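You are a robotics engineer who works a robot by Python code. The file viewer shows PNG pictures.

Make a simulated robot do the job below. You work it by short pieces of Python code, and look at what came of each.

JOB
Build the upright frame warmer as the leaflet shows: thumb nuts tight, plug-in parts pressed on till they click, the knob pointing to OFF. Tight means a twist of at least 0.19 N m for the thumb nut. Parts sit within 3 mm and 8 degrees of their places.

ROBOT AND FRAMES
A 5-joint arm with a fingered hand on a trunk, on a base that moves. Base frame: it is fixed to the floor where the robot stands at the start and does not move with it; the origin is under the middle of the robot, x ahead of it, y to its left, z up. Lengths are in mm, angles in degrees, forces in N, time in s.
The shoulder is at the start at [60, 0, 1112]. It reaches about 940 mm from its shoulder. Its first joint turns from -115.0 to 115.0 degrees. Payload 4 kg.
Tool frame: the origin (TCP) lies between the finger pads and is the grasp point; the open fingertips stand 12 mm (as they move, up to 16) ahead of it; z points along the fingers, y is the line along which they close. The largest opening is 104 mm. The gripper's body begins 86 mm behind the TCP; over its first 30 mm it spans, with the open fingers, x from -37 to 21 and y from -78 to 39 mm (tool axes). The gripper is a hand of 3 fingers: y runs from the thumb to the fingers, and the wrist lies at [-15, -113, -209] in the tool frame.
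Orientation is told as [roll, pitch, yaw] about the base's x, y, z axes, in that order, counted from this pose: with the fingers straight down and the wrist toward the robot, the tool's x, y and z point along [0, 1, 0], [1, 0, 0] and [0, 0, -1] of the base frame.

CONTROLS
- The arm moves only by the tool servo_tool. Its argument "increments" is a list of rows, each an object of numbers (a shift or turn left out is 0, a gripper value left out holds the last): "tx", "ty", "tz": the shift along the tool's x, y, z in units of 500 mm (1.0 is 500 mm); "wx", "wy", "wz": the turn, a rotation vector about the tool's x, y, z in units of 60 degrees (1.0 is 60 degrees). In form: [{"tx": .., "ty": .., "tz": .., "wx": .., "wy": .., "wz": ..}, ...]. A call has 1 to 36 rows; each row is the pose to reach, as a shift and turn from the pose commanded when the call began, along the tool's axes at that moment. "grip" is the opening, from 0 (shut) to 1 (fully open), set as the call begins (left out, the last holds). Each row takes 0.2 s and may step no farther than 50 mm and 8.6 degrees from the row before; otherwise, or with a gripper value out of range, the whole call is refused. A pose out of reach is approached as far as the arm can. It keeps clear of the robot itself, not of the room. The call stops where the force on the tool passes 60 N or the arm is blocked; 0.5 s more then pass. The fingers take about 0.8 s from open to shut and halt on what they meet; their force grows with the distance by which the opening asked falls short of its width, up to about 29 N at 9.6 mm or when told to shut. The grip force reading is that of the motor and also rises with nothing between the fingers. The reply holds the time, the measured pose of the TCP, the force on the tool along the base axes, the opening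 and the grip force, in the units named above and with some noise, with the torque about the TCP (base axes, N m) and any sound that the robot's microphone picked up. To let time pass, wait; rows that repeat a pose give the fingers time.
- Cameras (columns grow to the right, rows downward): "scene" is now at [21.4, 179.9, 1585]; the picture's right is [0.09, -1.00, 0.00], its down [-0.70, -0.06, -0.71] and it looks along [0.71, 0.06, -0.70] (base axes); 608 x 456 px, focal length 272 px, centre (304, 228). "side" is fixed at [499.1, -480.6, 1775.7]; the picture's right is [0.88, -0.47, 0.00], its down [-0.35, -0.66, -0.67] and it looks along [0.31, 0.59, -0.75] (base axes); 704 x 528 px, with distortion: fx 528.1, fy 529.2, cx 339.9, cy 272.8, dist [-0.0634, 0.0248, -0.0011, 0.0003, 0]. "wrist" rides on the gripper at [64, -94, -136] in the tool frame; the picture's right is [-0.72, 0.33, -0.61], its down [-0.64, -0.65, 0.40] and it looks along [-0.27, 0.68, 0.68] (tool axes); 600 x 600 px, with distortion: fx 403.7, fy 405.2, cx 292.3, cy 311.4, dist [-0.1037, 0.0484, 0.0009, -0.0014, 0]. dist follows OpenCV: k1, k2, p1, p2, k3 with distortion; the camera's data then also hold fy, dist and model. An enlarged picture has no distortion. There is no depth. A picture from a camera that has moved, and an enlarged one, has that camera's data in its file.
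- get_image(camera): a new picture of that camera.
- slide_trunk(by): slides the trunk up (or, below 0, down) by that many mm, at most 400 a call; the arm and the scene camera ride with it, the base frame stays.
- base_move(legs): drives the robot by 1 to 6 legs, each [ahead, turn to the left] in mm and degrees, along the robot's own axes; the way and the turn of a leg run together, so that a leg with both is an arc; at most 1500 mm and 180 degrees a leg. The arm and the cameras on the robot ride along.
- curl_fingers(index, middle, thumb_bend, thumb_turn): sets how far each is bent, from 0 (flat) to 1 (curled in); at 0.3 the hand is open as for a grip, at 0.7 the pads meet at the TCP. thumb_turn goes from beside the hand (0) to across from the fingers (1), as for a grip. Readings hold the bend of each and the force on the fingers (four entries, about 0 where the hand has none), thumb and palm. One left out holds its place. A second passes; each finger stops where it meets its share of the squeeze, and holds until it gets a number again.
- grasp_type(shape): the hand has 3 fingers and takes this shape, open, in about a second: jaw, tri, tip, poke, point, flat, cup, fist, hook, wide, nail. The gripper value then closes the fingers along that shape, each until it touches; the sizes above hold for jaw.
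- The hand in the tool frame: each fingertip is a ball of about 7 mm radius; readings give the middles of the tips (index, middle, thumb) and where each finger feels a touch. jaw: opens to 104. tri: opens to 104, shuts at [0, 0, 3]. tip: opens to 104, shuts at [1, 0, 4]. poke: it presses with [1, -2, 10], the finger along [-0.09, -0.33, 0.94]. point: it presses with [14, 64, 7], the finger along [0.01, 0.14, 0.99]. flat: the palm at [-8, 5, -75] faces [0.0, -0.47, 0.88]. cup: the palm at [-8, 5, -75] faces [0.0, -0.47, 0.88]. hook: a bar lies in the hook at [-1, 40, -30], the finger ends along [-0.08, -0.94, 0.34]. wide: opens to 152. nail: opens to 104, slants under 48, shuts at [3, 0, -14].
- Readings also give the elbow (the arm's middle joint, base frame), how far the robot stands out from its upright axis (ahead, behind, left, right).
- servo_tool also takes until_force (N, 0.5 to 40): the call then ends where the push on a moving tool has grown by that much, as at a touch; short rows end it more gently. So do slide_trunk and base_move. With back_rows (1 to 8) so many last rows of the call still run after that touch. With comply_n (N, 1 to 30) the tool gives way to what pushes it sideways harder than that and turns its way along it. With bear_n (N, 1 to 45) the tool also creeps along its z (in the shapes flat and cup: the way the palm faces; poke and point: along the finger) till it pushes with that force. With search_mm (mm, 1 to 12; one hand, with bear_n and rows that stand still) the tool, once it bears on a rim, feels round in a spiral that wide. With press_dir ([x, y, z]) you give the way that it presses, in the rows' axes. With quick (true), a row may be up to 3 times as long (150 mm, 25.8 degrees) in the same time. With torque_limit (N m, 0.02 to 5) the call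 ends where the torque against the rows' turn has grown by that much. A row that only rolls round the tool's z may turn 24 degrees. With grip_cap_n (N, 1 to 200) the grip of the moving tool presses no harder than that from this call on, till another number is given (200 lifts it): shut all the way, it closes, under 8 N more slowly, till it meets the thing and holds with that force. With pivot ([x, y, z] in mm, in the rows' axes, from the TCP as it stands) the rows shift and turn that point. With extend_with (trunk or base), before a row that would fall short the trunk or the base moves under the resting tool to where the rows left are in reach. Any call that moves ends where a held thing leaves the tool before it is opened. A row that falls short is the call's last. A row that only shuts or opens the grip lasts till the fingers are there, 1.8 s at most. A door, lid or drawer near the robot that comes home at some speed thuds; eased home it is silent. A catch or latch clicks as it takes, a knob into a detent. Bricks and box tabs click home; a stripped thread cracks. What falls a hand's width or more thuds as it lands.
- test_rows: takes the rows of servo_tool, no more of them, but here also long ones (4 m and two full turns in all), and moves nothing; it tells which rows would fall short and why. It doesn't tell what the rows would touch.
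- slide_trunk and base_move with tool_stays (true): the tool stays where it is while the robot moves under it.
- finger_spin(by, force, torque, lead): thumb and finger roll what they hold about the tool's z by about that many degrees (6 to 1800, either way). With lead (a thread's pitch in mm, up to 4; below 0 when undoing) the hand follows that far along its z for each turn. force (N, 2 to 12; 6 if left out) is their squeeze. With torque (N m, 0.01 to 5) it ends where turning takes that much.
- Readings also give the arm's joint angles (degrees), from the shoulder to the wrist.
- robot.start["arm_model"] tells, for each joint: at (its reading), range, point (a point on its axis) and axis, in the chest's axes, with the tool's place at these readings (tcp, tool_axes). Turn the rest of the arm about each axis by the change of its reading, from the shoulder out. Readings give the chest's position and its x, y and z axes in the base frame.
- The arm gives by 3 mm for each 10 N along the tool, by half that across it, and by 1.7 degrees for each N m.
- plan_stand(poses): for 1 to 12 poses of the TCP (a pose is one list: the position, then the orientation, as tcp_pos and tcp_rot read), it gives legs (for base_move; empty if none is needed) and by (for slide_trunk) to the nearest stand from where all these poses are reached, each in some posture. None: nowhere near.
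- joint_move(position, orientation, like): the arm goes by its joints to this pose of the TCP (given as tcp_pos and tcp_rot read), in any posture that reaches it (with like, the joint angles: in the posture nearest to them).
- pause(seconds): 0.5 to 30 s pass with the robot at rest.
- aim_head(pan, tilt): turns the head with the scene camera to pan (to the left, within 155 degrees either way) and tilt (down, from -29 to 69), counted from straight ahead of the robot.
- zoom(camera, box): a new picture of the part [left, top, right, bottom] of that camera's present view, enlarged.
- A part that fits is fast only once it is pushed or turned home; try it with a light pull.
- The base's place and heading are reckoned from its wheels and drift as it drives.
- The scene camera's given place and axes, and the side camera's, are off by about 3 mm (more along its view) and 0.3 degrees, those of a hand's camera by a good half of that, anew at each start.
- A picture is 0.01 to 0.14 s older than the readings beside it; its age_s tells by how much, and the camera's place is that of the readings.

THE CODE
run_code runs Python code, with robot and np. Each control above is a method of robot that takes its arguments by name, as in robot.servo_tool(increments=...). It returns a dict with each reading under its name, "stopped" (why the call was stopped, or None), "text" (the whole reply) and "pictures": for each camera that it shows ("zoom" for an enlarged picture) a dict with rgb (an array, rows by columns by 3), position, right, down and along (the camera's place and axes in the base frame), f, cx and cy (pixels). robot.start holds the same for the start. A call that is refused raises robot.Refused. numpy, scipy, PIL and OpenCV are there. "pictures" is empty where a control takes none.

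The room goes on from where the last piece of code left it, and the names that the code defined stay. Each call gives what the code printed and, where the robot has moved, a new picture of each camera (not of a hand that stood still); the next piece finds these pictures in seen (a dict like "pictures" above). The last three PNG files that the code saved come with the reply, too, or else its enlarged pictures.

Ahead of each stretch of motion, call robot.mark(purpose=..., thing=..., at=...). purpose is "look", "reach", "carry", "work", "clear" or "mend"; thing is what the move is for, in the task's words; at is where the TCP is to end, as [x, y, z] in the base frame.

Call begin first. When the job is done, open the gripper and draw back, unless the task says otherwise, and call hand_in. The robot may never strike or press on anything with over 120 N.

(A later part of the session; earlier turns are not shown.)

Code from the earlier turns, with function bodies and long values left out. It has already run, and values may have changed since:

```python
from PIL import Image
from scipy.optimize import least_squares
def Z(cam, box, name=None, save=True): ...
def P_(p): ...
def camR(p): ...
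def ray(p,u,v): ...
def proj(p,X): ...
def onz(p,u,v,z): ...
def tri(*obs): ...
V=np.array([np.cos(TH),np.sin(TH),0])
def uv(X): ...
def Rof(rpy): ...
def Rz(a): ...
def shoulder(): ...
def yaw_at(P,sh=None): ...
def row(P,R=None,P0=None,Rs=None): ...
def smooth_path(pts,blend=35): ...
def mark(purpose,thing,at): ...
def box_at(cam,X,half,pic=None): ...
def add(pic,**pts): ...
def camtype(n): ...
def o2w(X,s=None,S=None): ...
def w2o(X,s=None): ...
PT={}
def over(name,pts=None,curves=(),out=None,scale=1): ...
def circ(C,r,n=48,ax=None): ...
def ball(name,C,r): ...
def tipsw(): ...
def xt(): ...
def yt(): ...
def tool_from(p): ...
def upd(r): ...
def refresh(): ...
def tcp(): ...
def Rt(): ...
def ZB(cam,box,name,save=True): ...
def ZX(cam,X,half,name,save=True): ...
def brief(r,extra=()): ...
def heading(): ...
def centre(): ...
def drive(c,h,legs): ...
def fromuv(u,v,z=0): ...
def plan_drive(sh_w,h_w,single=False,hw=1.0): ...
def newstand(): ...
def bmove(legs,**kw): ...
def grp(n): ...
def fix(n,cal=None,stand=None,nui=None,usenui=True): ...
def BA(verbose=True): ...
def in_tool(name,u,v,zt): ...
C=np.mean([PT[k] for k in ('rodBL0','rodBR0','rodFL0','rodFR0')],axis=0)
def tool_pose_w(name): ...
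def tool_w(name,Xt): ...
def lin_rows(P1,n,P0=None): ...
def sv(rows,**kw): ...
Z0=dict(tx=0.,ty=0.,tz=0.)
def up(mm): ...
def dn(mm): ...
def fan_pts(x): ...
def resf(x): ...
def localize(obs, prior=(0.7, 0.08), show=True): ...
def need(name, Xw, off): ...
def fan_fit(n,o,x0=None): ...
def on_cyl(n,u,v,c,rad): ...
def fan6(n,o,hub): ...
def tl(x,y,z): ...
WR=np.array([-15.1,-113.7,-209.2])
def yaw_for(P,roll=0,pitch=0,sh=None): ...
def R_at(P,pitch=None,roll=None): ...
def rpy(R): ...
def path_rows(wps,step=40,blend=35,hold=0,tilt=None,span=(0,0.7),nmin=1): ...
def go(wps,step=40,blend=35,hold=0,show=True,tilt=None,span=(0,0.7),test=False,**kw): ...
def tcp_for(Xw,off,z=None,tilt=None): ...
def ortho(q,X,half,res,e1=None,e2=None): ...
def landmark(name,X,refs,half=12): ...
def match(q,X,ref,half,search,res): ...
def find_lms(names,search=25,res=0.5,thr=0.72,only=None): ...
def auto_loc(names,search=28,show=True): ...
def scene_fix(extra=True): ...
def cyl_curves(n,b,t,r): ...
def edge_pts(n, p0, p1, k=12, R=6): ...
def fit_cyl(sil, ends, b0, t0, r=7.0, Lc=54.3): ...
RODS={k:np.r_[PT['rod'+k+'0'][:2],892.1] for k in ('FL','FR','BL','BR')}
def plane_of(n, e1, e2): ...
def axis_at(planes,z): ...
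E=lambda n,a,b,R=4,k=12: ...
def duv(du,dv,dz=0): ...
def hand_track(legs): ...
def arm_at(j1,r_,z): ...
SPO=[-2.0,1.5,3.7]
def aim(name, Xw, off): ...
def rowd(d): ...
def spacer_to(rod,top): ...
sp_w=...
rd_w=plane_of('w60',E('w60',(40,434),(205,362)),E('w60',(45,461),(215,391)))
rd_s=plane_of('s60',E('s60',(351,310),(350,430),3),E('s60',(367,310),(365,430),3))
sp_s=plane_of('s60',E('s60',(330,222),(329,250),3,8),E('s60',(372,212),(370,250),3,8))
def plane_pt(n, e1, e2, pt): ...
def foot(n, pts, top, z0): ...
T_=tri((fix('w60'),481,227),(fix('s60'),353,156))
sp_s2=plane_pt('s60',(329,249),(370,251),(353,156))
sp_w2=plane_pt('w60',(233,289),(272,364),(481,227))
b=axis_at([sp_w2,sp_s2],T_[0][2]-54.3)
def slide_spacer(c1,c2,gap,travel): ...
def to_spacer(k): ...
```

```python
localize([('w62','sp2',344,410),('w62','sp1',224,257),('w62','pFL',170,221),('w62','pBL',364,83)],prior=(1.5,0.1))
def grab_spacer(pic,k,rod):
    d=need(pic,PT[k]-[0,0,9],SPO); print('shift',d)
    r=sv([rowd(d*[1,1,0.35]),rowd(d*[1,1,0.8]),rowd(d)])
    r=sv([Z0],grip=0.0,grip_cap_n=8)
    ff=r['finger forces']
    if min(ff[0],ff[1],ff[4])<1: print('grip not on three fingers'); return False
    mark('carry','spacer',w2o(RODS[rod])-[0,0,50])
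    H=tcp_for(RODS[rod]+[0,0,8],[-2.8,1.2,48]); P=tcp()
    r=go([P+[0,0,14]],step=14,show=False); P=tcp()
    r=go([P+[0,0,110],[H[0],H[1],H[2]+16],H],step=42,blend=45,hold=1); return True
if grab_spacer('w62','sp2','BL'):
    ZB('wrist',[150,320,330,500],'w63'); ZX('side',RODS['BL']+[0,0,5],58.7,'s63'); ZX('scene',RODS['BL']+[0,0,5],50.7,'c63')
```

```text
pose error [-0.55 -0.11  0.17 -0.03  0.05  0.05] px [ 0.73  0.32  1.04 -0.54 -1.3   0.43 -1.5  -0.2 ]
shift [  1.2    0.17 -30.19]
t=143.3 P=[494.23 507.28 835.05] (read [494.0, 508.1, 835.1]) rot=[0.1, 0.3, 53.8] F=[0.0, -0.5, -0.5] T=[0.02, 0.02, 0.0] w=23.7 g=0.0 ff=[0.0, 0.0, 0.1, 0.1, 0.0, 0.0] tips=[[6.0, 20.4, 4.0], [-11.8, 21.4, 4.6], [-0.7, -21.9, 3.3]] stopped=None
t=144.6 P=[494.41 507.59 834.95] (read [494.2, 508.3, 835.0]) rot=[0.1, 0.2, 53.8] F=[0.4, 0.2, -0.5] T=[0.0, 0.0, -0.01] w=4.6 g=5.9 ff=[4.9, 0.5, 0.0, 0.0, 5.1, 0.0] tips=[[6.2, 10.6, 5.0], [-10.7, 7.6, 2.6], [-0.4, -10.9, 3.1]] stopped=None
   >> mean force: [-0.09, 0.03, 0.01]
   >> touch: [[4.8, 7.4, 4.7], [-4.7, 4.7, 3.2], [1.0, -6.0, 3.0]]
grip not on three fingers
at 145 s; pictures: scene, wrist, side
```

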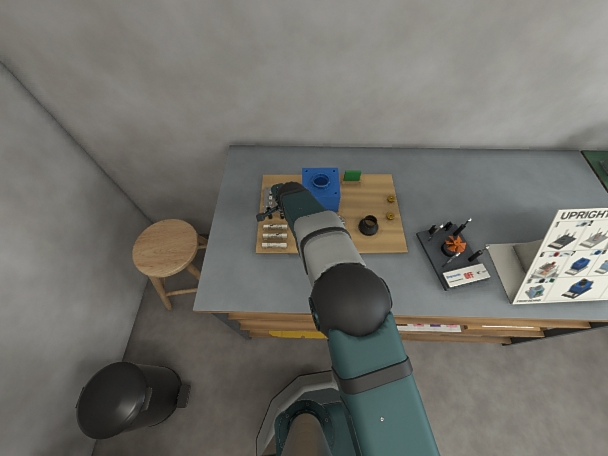

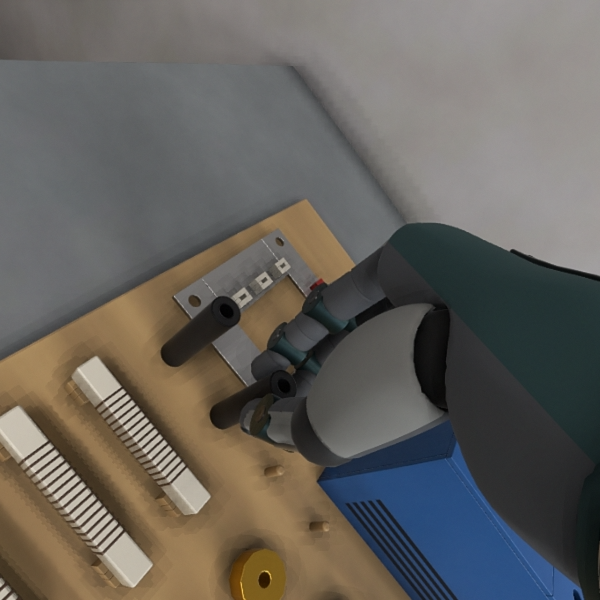

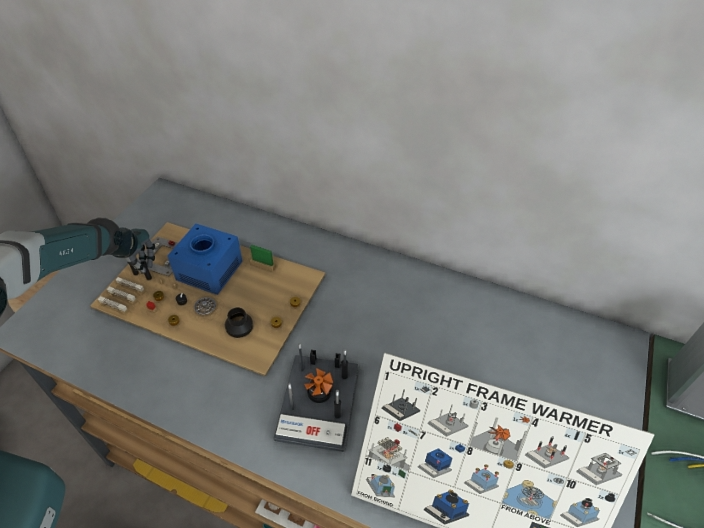

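```python
def carry_spacer(rod):
    mark('carry','spacer',w2o(RODS[rod])-[0,0,50])
    H=tcp_for(RODS[rod]+[0,0,8],[-2.0,1.2,48]); P=tcp()
    r=go([P+[0,0,118],[H[0],H[1],H[2]+16],H],step=36,blend=50,hold=3)
carry_spacer('BL')
ZB('wrist',[150,320,330,500],'w63'); ZX('side',RODS['BL']+[0,0,5],58.7,'s63'); ZX('scene',RODS['BL']+[0,0,5],50.7,'c63')
```

```text
t=149.0 P=[710.54  82.07 946.87] (read [712.3, 81.5, 947.6]) rot=[0.0, -0.1, 14.7] F=[-0.5, -0.5, 0.3] T=[0.01, -0.01, 0.01] w=1.7 g=8.3 ff=[8.7, 0.9, 0.1, 0.0, 8.3, 0.1] tips=[[6.2, 10.6, 5.0], [-11.6, 5.8, 4.6], [-0.4, -10.9, 3.1]] stopped=None
   >> mean force: [0.03, -0.19, -0.13]
   >> touch: [[5.5, 7.2, 5.0], [-5.4, 4.8, 4.3], [1.0, -5.9, 4.0]]
   err [ 0.24 -0.28 -1.23]
at 149 s; pictures: scene, wrist, side, w63.png, s63.png, c63.png
```

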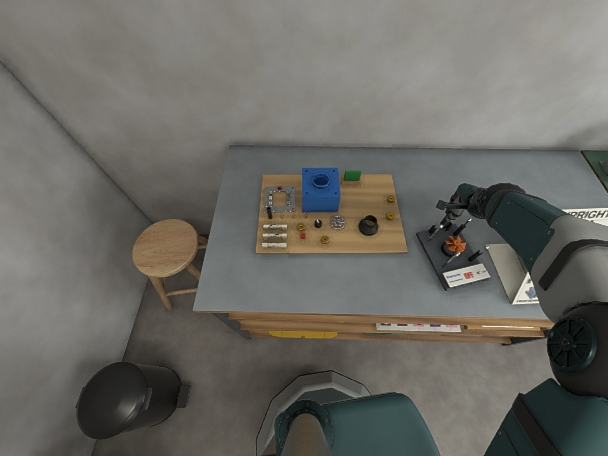

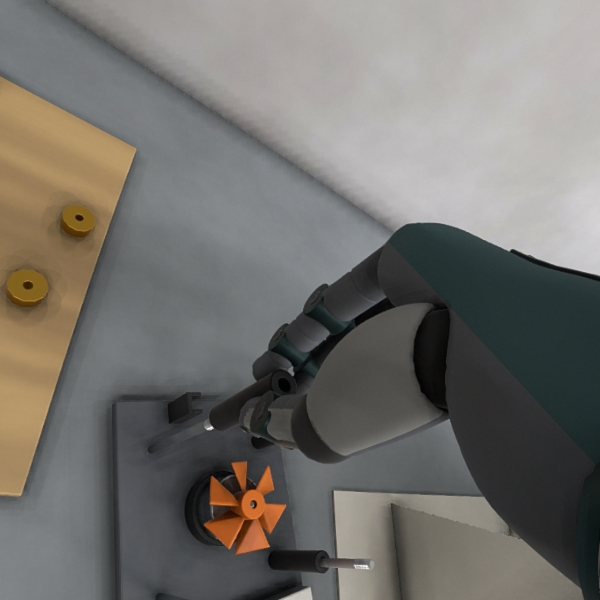

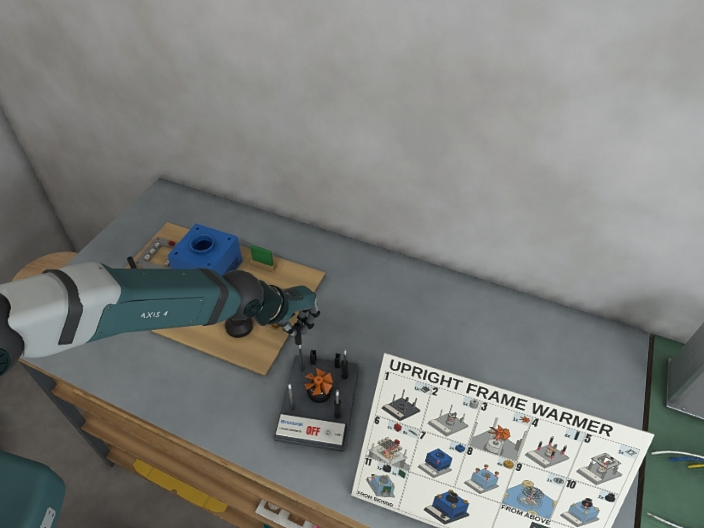

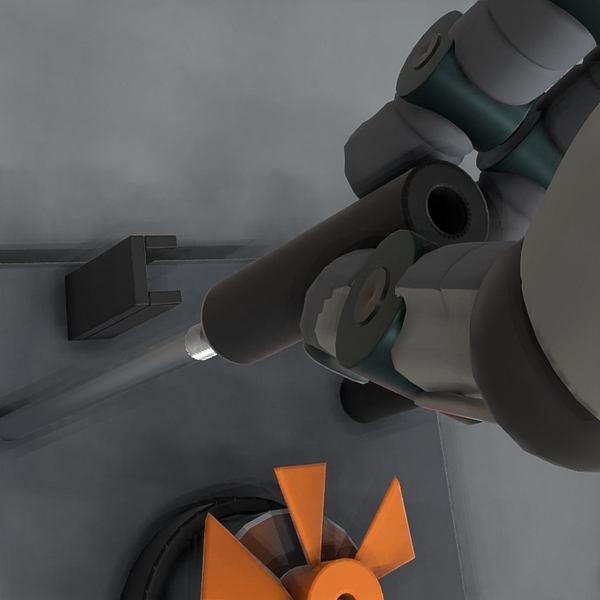

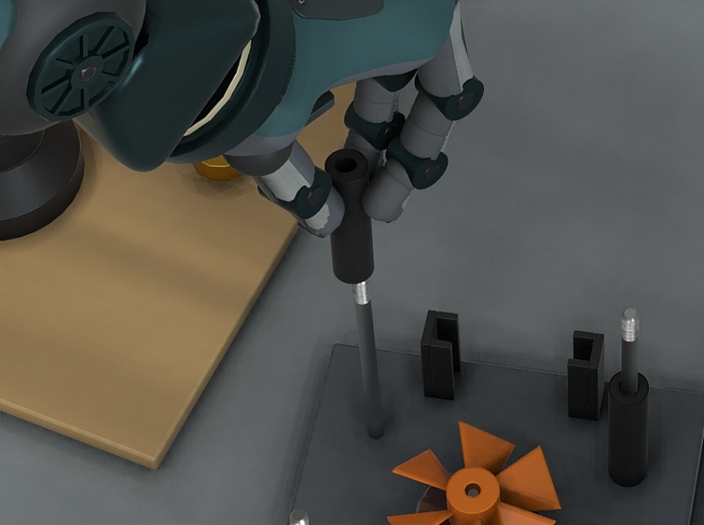

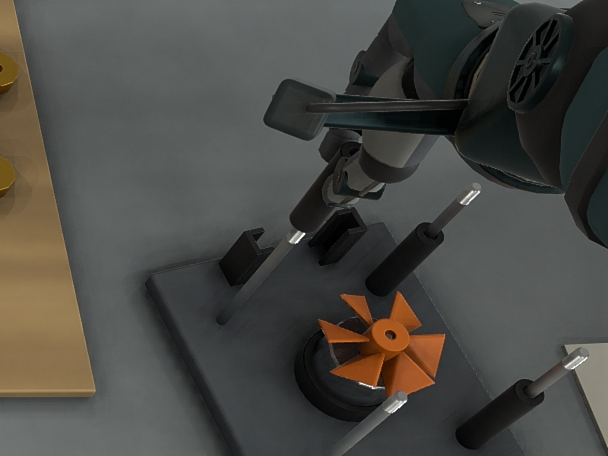

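```python
def plane_v(n,e1,e2):
    a=ray(fix(n),*e1)[1]+ray(fix(n),*e2)[1]; nn=np.cross(a,[0,0,1]); return nn/np.linalg.norm(nn),fix(n)['position']
def spacer_off(w,s,wtop,stop,wfoot,sfoot,wrod,srod):
    T_,e=tri((fix(w),*wtop),(fix(s),*stop)); pl=[plane_pt(w,*wfoot,wtop),plane_pt(s,*sfoot,stop)]
    b=axis_at(pl,T_[2]-54.3); g=axis_at(pl,T_[2]-10); rd=axis_at([plane_v(w,*wrod),plane_v(s,*srod)],892.1)
    print('top',uv(T_),e,'foot',uv(b),'rod',uv(rd))
    over(w,curves=cyl_curves(w,b,T_,7)+cyl_curves(w,rd-[0,0,99],rd,3),out='a'); over(s,curves=cyl_curves(s,b,T_,7)+cyl_curves(s,rd-[0,0,99],rd,3),out='b',scale=1.5)
    o=(uv(rd-b)[:2],uv(rd-g)[:2],b[2]-892.1,b[2]-792.7); print(o); return o
o=spacer_off('w63','s63',(447,210),(346,165),((215,285),(257,361)),((332,267),(374,262)),((190,329),(203,360)),((354,295),(370,294)))
```

```text
top [373.77 609.25 952.37] [0.44 0.44] foot [374.16 606.79 898.07] rod [376.2  607.24 892.1 ]
(array([2.05, 0.45]), array([ 2.11, -1.48]), np.float64(5.9746134926616605), np.float64(105.37461349266164))
at 149 s; pictures: a.png, b.png
```

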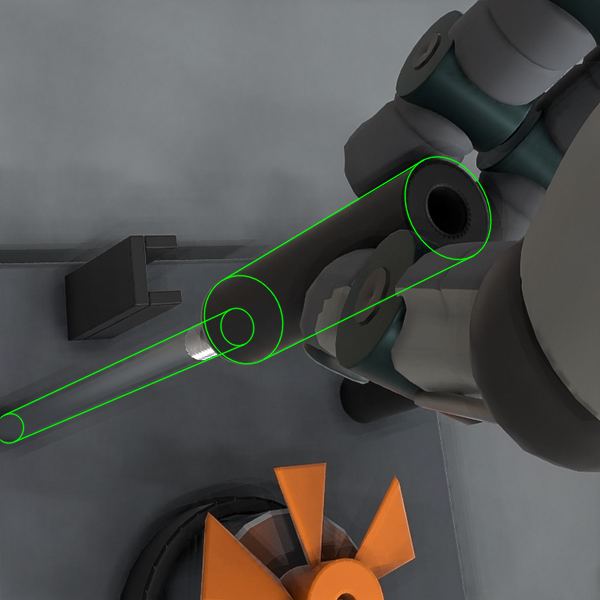

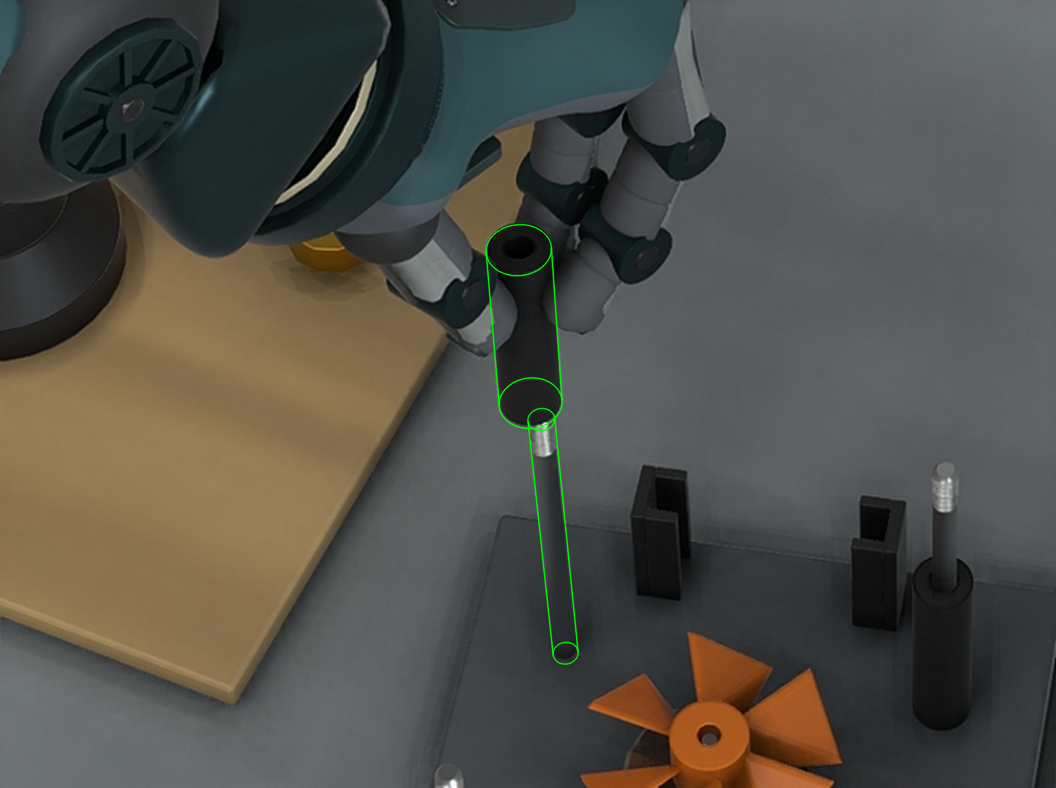

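```python
dz=slide_spacer(*o)
if abs(dz-o[3])<3:
    def to_spacer(k):
        mark('clear','spacer',tcp()+[0,0,90])
        r=upd(robot.servo_tool(increments=[Z0],grip=0.26,grip_cap_n=200))
        G=aim('w58',PT[k]-[0,0,9],SPO); P=tcp(); mark('reach','spacer',G)
        r=go([P+[0,0,92],[G[0],G[1],925],G+[0,0,24]],step=42,blend=28,hold=3)
    to_spacer('sp1')
    ZB('wrist',[150,230,400,480],'w64')
    for k in ('sp1','pFR','pFL','pBL','pBR'): print(k,proj(fix('w64'),PT[k]))
```

```text
t=152.5 P=[711.11  78.32 891.85] (read [709.4, 79.5, 891.3]) rot=[-0.1, -0.2, 14.6] F=[1.7, 1.6, 1.3] T=[0.03, -0.04, -0.02] w=4.4 g=8.3 ff=[9.9, 0.8, 0.0, 0.0, 7.1, 0.0] tips=[[6.1, 12.1, 4.3], [-10.3, 7.4, 3.3], [-0.7, -10.9, 3.5]] stopped=stopped in row 10: the force on the tool changed by as much as was asked; the commanded pose now lies on the row's line, as far along as the tool got
   >> touch: [[4.6, 7.9, 4.7], [-4.7, 5.6, 2.4], [1.7, -5.5, 3.7]]
   >> stopped in row 10: the force on the tool changed by as much as was asked; the commanded pose now lies on the row's line, as far along as the tool got
down 55.02063277631419 of 105.37461349266164
at 152 s; pictures: scene, wrist, side
```

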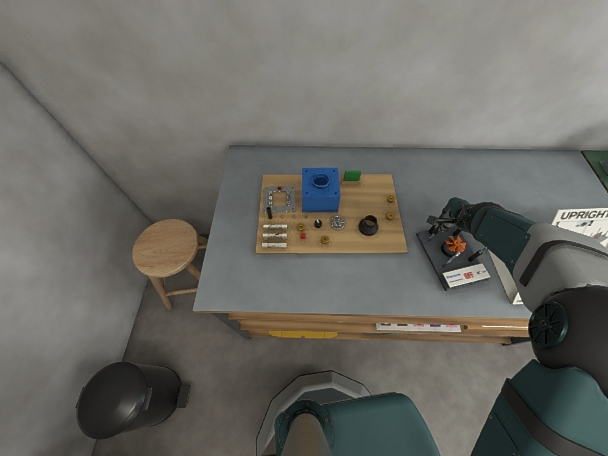

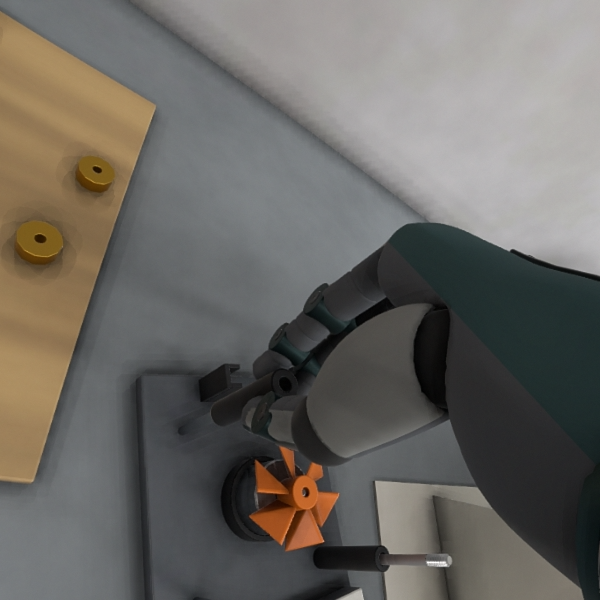

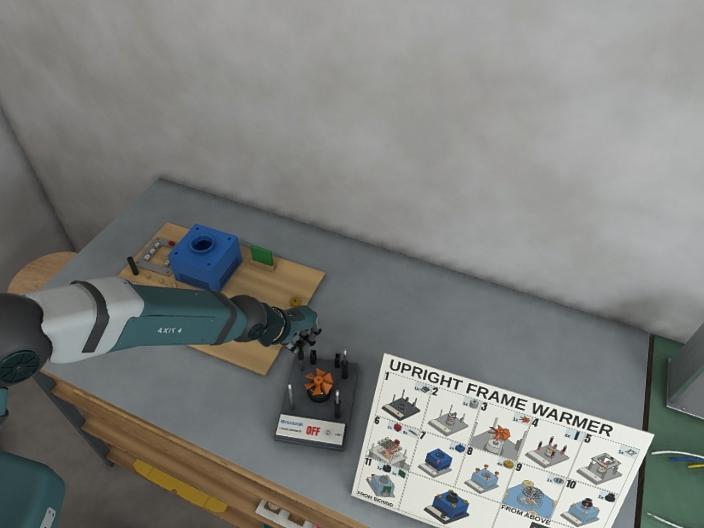

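```python
P=tcp(); rest=o[3]-dz
r=sv([rowd(duv(0,1.3,-z)) for z in (2,12,24,36,rest-4,rest,rest+4)],until_force=4.5); dz2=P[2]-tcp()[2]; print(dz2,rest)
def to_spacer(k):
    mark('clear','spacer',tcp()+[0,0,90])
    r=upd(robot.servo_tool(increments=[Z0],grip=0.26,grip_cap_n=200))
    G=aim('w58',PT[k]-[0,0,9],SPO); P=tcp(); mark('reach','spacer',G)
    r=go([P+[0,0,92],[G[0],G[1],925],G+[0,0,24]],step=42,blend=28,hold=3)
if abs(dz2-rest)<3:
    to_spacer('sp1')
    ZB('wrist',[150,230,400,480],'w64')
    for k in ('sp1','pFR','pFL','pBL','pBR'): print(k,proj(fix('w64'),PT[k]))
```

```text
t=155.7 P=[710.89  81.32 840.92] (read [710.7, 81.6, 842.2]) rot=[0.0, -0.2, 14.7] F=[0.3, -0.7, 1.7] T=[0.01, -0.01, 0.01] w=3.7 g=8.2 ff=[8.0, 0.8, 0.0, 0.0, 8.3, 0.0] tips=[[6.4, 11.4, 5.2], [-11.3, 7.4, 3.5], [-1.0, -10.7, 2.4]] stopped=stopped in row 7: the force on the tool changed by as much as was asked; the commanded pose now lies on the row's line, as far along as the tool got
   >> touch: [[3.8, 5.7, 3.3], [-4.7, 4.7, 3.6], [0.5, -5.7, 3.9]]
   >> stopped in row 7: the force on the tool changed by as much as was asked; the commanded pose now lies on the row's line, as far along as the tool got
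50.92997269052967 50.35398071634745
t=161.3 P=[469.86 537.47 861.71] (read [468.8, 539.4, 861.9]) rot=[0.1, -0.1, 56.8] F=[-0.2, -0.5, -1.4] T=[0.04, 0.01, 0.0] w=25.9 g=0.0 ff=[0.0, 0.1, 0.1, 0.0, 0.0, 0.0] tips=[[5.5, 20.8, 2.9], [-11.4, 21.2, 4.7], [-0.5, -20.8, 3.1]] stopped=None
   >> mean force: [-0.2, 0.14, -0.18]
   err [ 1.8  -1.26  2.37]
sp1 [239.39 396.78]
pFR [371.42 606.34]
pFL [161.62 332.99]
pBL [344.52 181.29]
pBR [506.82 399.75]
at 161 s; pictures: scene, wrist, side, w64.png
```

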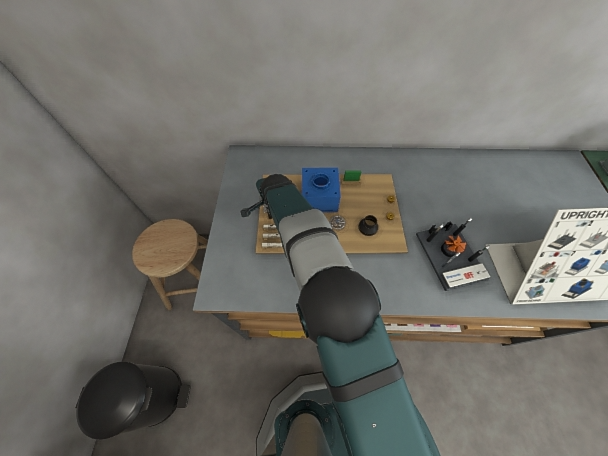

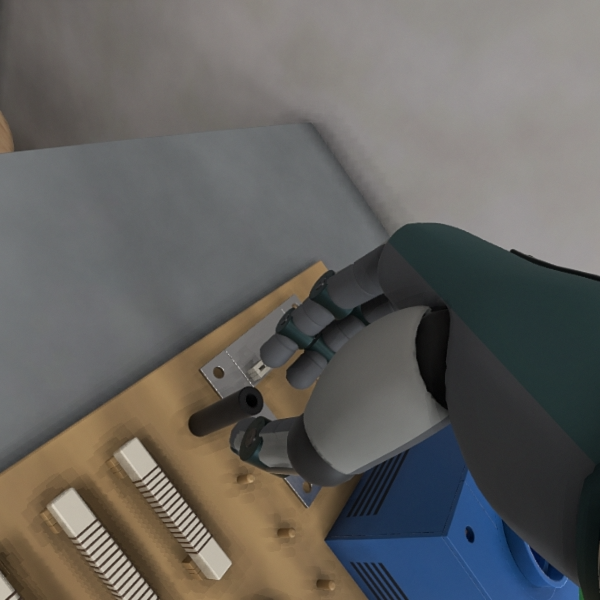

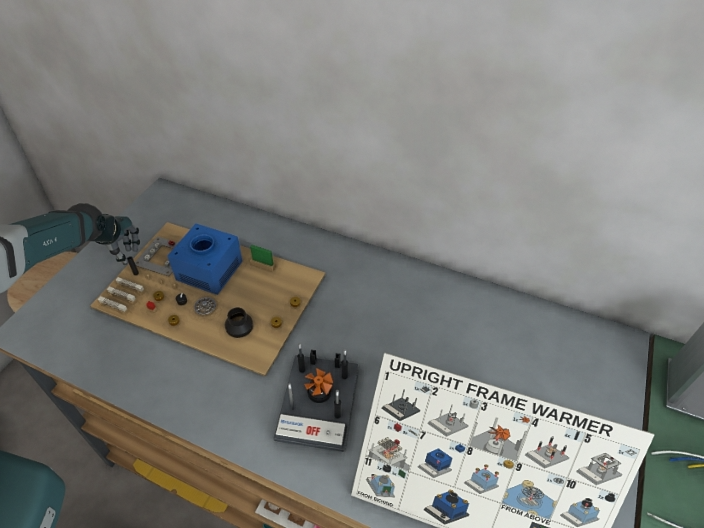

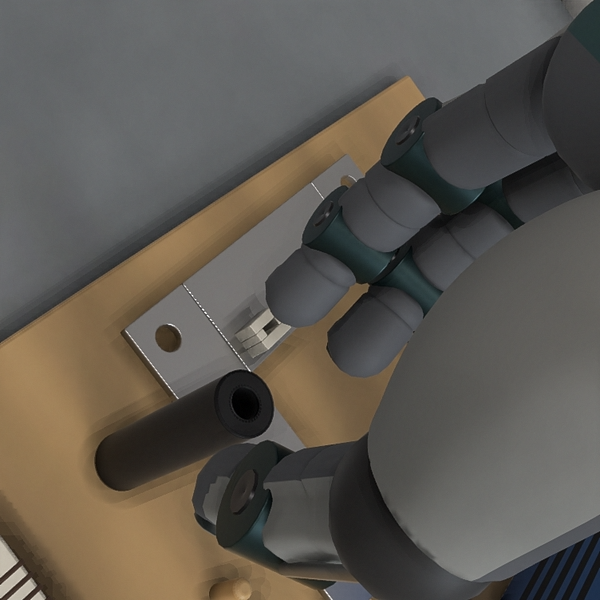

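```python
localize([('w64','sp1',245,404),('w64','pFL',168,338)],prior=(1.5,0.1))
d=need('w64',PT['sp1']-[0,0,9],[-2.6,1.5,3.7]); print('shift',d)
r=sv([rowd(d*[1,1,0.35]),rowd(d*[1,1,0.8]),rowd(d)])
r=sv([Z0],grip=0.0,grip_cap_n=8); ff=r['finger forces']
if ff[4]>2 and min(ff[0],ff[1])>0.3:
    carry_spacer('FL')
    ZB('wrist',[150,320,330,500],'w65'); ZX('side',RODS['FL']+[0,0,5],58.7,'s65')
else: ZB('wrist',[150,320,330,500],'w65')
```

```text
pose error [-1.21  1.28 -0.05  0.    0.03  0.02] px [ 0.72 -0.47 -1.29  0.28]
shift [ -1.9    1.12 -26.57]
t=162.3 P=[465.95 539.73 835.08] (read [467.2, 541.4, 836.8]) rot=[0.2, -0.1, 56.9] F=[1.4, -0.4, -0.4] T=[0.01, 0.0, -0.02] w=25.9 g=0.2 ff=[0.1, 0.0, 0.0, 0.1, 0.0, 0.1] tips=[[5.5, 20.8, 2.9], [-11.4, 21.2, 4.7], [-0.5, -20.8, 3.1]] stopped=None
t=163.6 P=[466.09 539.89 835.24] (read [467.4, 541.5, 836.9]) rot=[0.2, -0.1, 56.9] F=[1.1, 0.0, -0.2] T=[0.01, -0.01, 0.01] w=4.9 g=5.6 ff=[3.6, 3.3, 0.0, 0.0, 5.5, 0.0] tips=[[5.9, 7.5, 3.7], [-11.3, 8.2, 4.1], [-0.3, -11.9, 2.9]] stopped=None
   >> mean force: [0.04, 0.38, 0.13]
   >> touch: [[1.6, 3.3, 3.9], [-6.9, 5.8, 4.1], [-0.9, -6.6, 3.1]]
t=168.3 P=[656.62  10.87 947.11] (read [657.4, 10.9, 946.1]) rot=[-0.1, -0.2, 9.5] F=[0.2, 0.0, 0.5] T=[0.0, 0.0, 0.01] w=4.9 g=5.6 ff=[2.9, 3.2, 0.0, 0.0, 5.0, 0.0] tips=[[7.5, 6.6, 4.3], [-11.0, 11.0, 3.8], [0.2, -10.7, 2.7]] stopped=None
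   >> mean force: [0.32, -0.08, -0.4]
   >> touch: [[2.9, 2.6, 3.6], [-8.7, 6.2, 3.9], [-2.1, -5.9, 3.7]]
   err [ 2.92  0.83 -0.99]
at 168 s; pictures: scene, wrist, side, w65.png, s65.png
```

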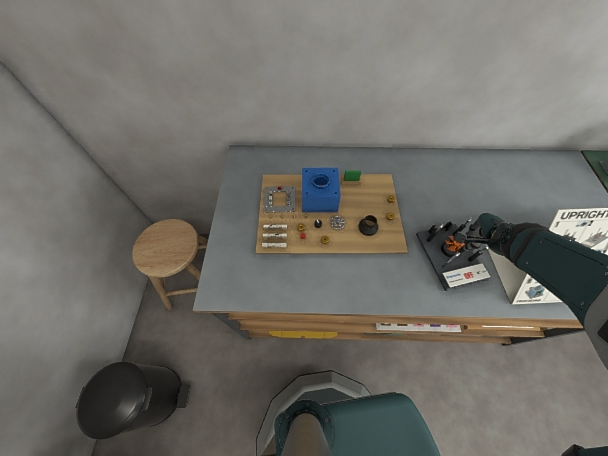

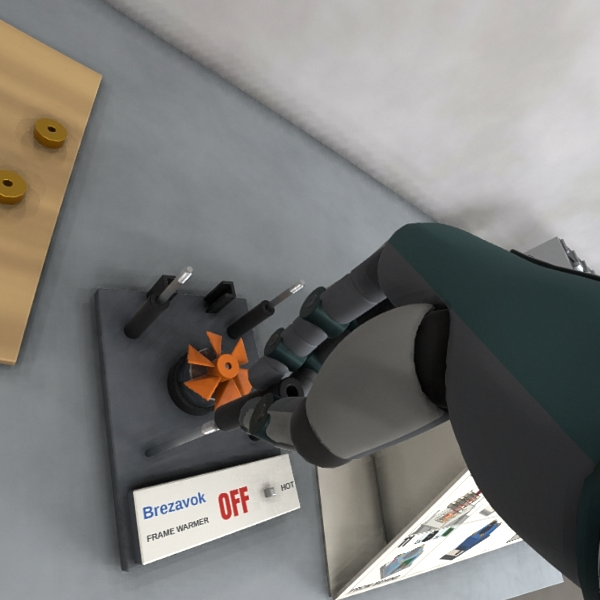

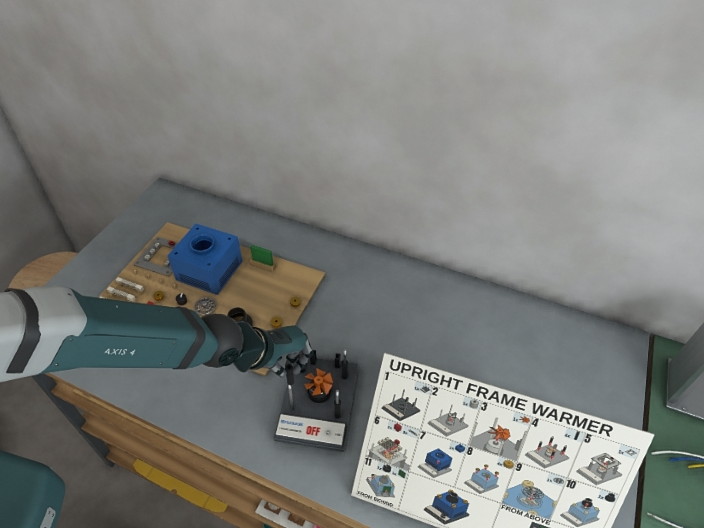

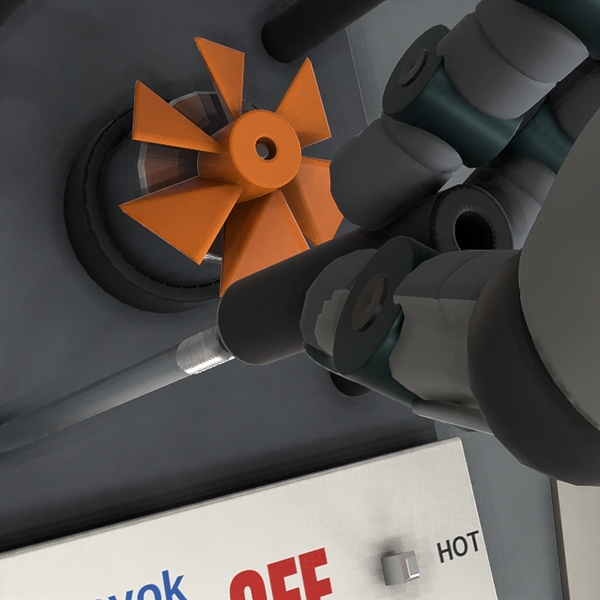

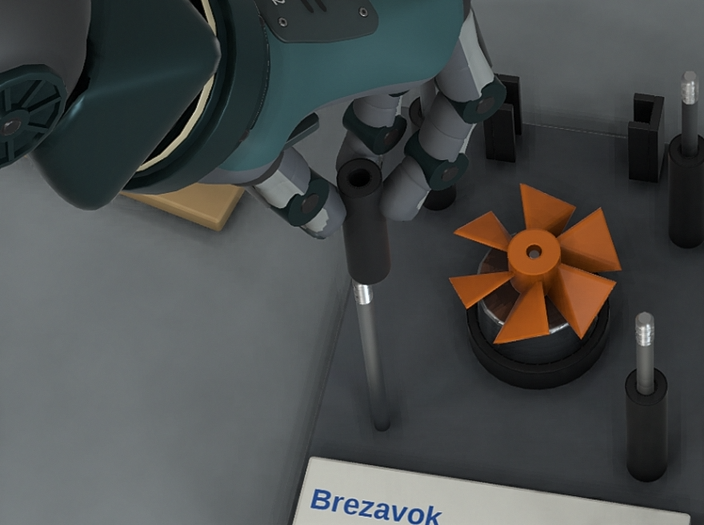

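```python
o=spacer_off('w65','s65',(474,232),(359,178),((229,288),(268,362)),((347,268),(390,263)),((181,342),(193,373)),((355,297),(372,295)))
```

```text
top [401.09 520.2  951.94] [0.1 0.1] foot [399.8  520.53 897.64] rod [397.59 518.57 892.1 ]
(array([-2.22, -1.96]), array([-3.19, -1.73]), np.float64(5.543426288671753), np.float64(104.94342628867173))
at 168 s; pictures: a.png, b.png
```

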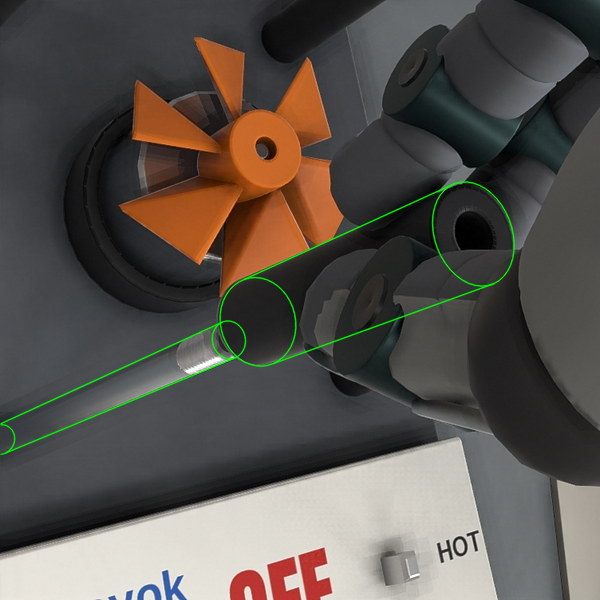

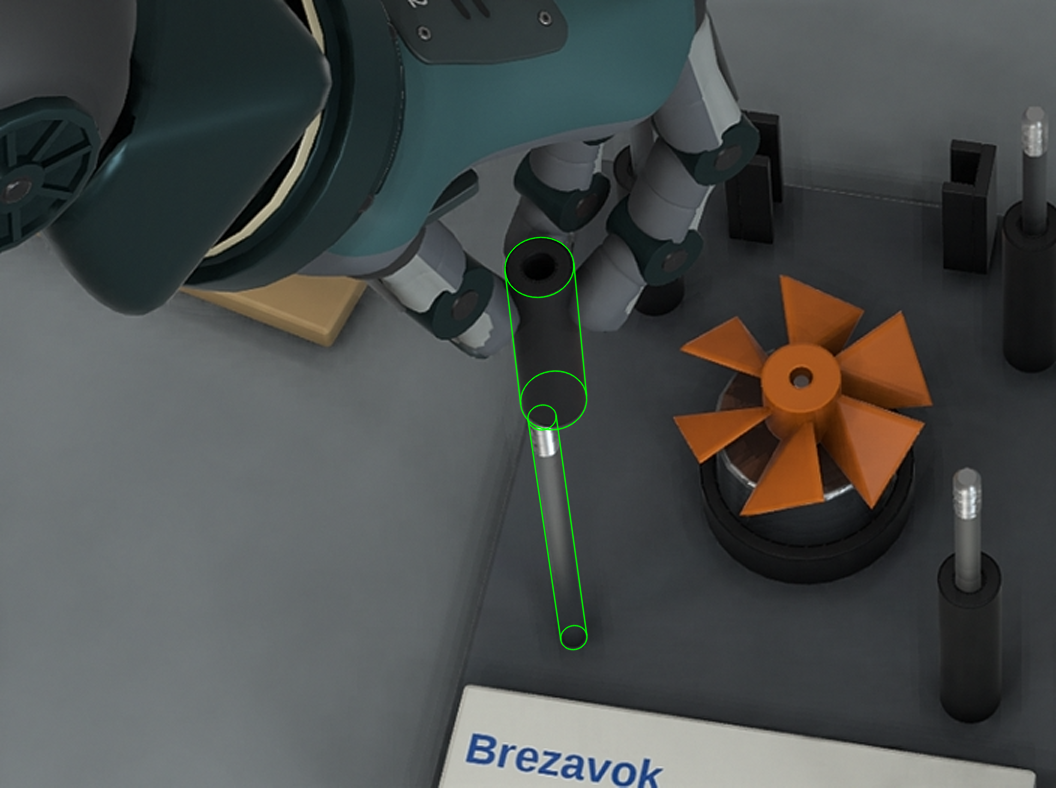

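```python
dz=slide_spacer(*o)
zp=PT['pBL'][2]; print('plate top',zp)
pts=dict(cBL=(326,44),cBR=(562,318),cFL=(26,229),wBL=(347,159),wBR=(456,280),wFL=(187,271),wFR=(315,414),hBL=(328,79),hBR=(529,310),hFR=(336,509))
W={k:onz(fix('wplate'),*p,zp) for k,p in pts.items()}
PC=(PT['pFL']+PT['pBR'])/2; ex=PT['pBR']-PT['pBL']; ey=PT['pBL']-PT['pFL']
pang=np.degrees(np.arctan2(ey[1],ey[0])); pang2=np.degrees(np.arctan2(ex[1],ex[0]))+90; print(uv(PC),pang,pang2)
a=np.radians((pang+pang2)/2); PX=np.array([np.sin(a),-np.cos(a),0]); PY=np.array([np.cos(a),np.sin(a),0])
for k,X in W.items(): print(k,(X-PC)@PX,(X-PC)@PY)
for k in ('pL1','pL2','pL3','pR1','pR2','pR3','pfuse'): print(k,((PT[k]-PC)@np.c_[PX,PY]),PT[k][2])
def ortho_img(n,X,half,res,e1,e2,out):
    im,ok=ortho(fix(n),X,half,res,e1,e2); Image.fromarray(im).save(out+'.png')
ortho_img('wplate',np.r_[PC[:2],PT['pL2'][2]],60,0.15,PX,-PY,'a')
```

```text
t=174.0 P=[653.65  13.46 841.83] (read [654.4, 13.7, 840.2]) rot=[0.0, -0.2, 9.6] F=[0.2, -0.3, -0.2] T=[0.02, -0.06, 0.03] w=6.4 g=7.5 ff=[1.8, 5.4, 0.0, 0.0, 5.7, 0.0] tips=[[6.4, 4.7, 3.5], [-11.0, 9.3, 3.1], [-0.3, -9.9, 1.9]] stopped=stopped in row 15: the force on the tool changed by as much as was asked; the commanded pose now lies on the row's line, as far along as the tool got
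   >> touch: [[1.1, 1.6, 3.0], [-7.7, 4.8, 2.7], [-1.7, -6.1, 2.1]]
   >> stopped in row 15: the force on the tool changed by as much as was asked; the commanded pose now lies on the row's line, as far along as the tool got
down 105.28557008981977 of 104.94342628867173
plate top 787.737061776201
[-107.27  777.84  787.78] 40.428307043226255 40.60631712606132
cBL -54.970128990152276 54.910912867768126
cBR 55.752395183947044 54.388772213594
cFL -54.69675731994587 -55.37230102464
wBL -23.460782126078765 31.772880633554934
wBR 24.26226631995816 32.55103135283794
wFL -24.405540788746997 -31.34060595491745
wFR 24.74961699107866 -31.9355352189899
hBL -45.85470239392374 46.40304720907185
hBR 46.42198870410816 46.32553982033481
hFR 46.12583550133854 -45.71818234599726
pL1 [-31.23  23.02] 795.403426217941
pL2 [-31.13   0.35] 795.4299375814506
pL3 [-30.82 -22.74] 795.417301587191
pR1 [30.7  23.49] 795.4487589018295
pR2 [30.66  0.51] 795.4280627600294
pR3 [ 30.74 -23.08] 795.4588065799556
pfuse [ 0.11 43.85] 795.4145705006601
at 174 s; pictures: scene, wrist, side, a.png
```

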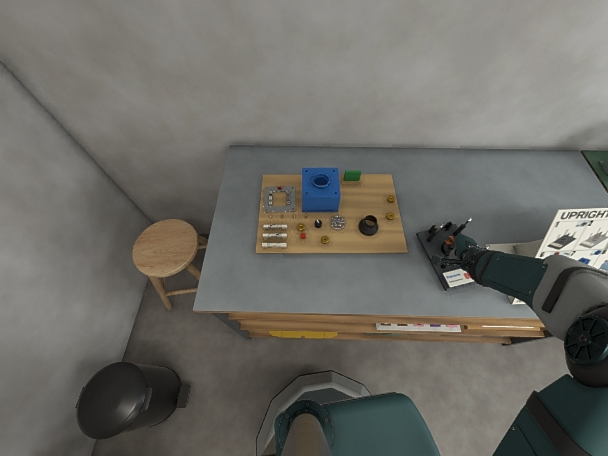

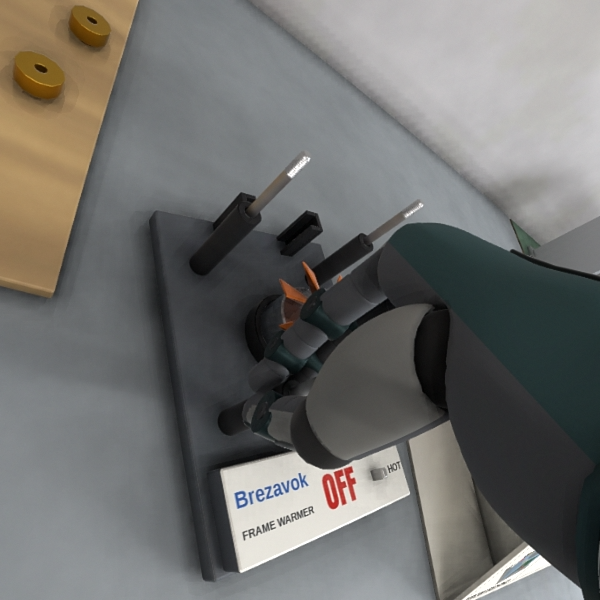

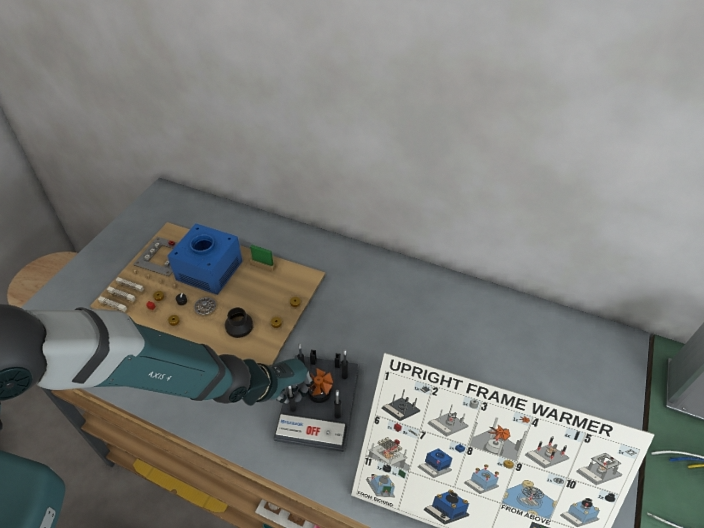

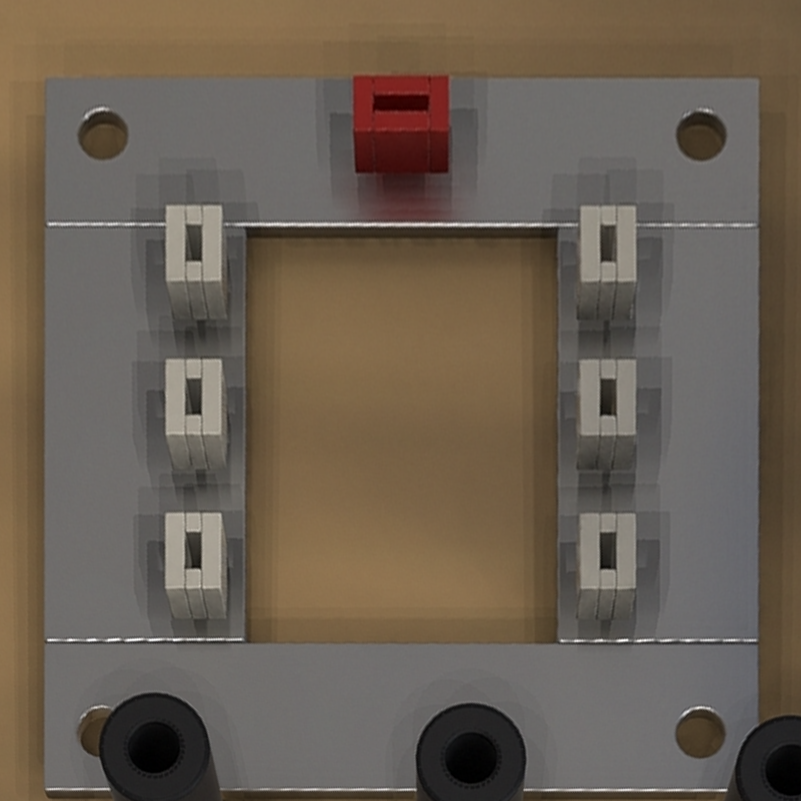

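```python
mark('clear','spacer',tcp()+[0,0,90])
r=upd(robot.servo_tool(increments=[Z0],grip=0.24,grip_cap_n=200))
def stand_for(Xw,off,yaw,v):
    # shoulder (world) at table depth v from which the upright tool, at that yaw, has its point off at Xw
    R=Rof([0,0,yaw]); P=np.array(Xw,float)-R@np.array(off,float); w=P+R@WR; y=R[:,1]
    s=w-y*((w@V-v)/(y@V)); s[2]=0; return s
PG=PC-43.4*PY; NOFF=[2.5,-1,0]
for v,h in ((-25,-54),(-10,-55),(0,-56)):
    S_=stand_for(PG,NOFF,40.5,v); print(uv(S_)); lg=plan_drive(S_,h)
S_=stand_for(PG,NOFF,40.5,-22); lg=plan_drive(S_,-55,single=True)
mark('reach','plate',w2o(PG))
P=tcp(); r=go([P+[0,0,95],arm_at(95,745,930)],step=42,blend=30)
print(hand_track(lg).tolist())
ZX('side',C+[0,0,40],58.7,'s66')
```

```text
[-64.42 -25.     0.  ]
legs [[-93.8, -8.02], [-93.8, -2.56]] end heading -54.5 centre uv [-124.32  -22.17] max v -18.2
[-64.89 -10.     0.  ]
legs [[-94.4, -17.3], [-94.4, 5.72]] end heading -55.5 centre uv [-124.82   -6.13] max v -6.1
[-65.21  -0.     0.  ]
legs [[-95.2, -23.46], [-95.2, 10.88]] end heading -56.5 centre uv [-124.94    4.91] max v 4.9
legs [[-187.0, -23.16]] end heading -67.1 centre uv [-122.39   -6.18] max v -6.2
t=178.8 P=[527.49 484.68 927.11] (read [528.7, 486.2, 927.7]) rot=[0.0, 0.2, 50.9] F=[0.3, -0.5, -0.7] T=[-0.03, 0.02, -0.03] w=24.8 g=0.0 ff=[0.0, 0.1, 0.0, 0.0, 0.0, 0.1] tips=[[6.0, 19.6, 3.6], [-10.1, 19.7, 4.6], [0.5, -19.7, 2.3]] stopped=None
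   err [ 1.47 -1.8  -2.89]
[[-28.0, 717.0], [-0.0, 718.0], [28.0, 717.0], [56.0, 713.0]]
at 179 s; pictures: scene, wrist, side, s66.png
```

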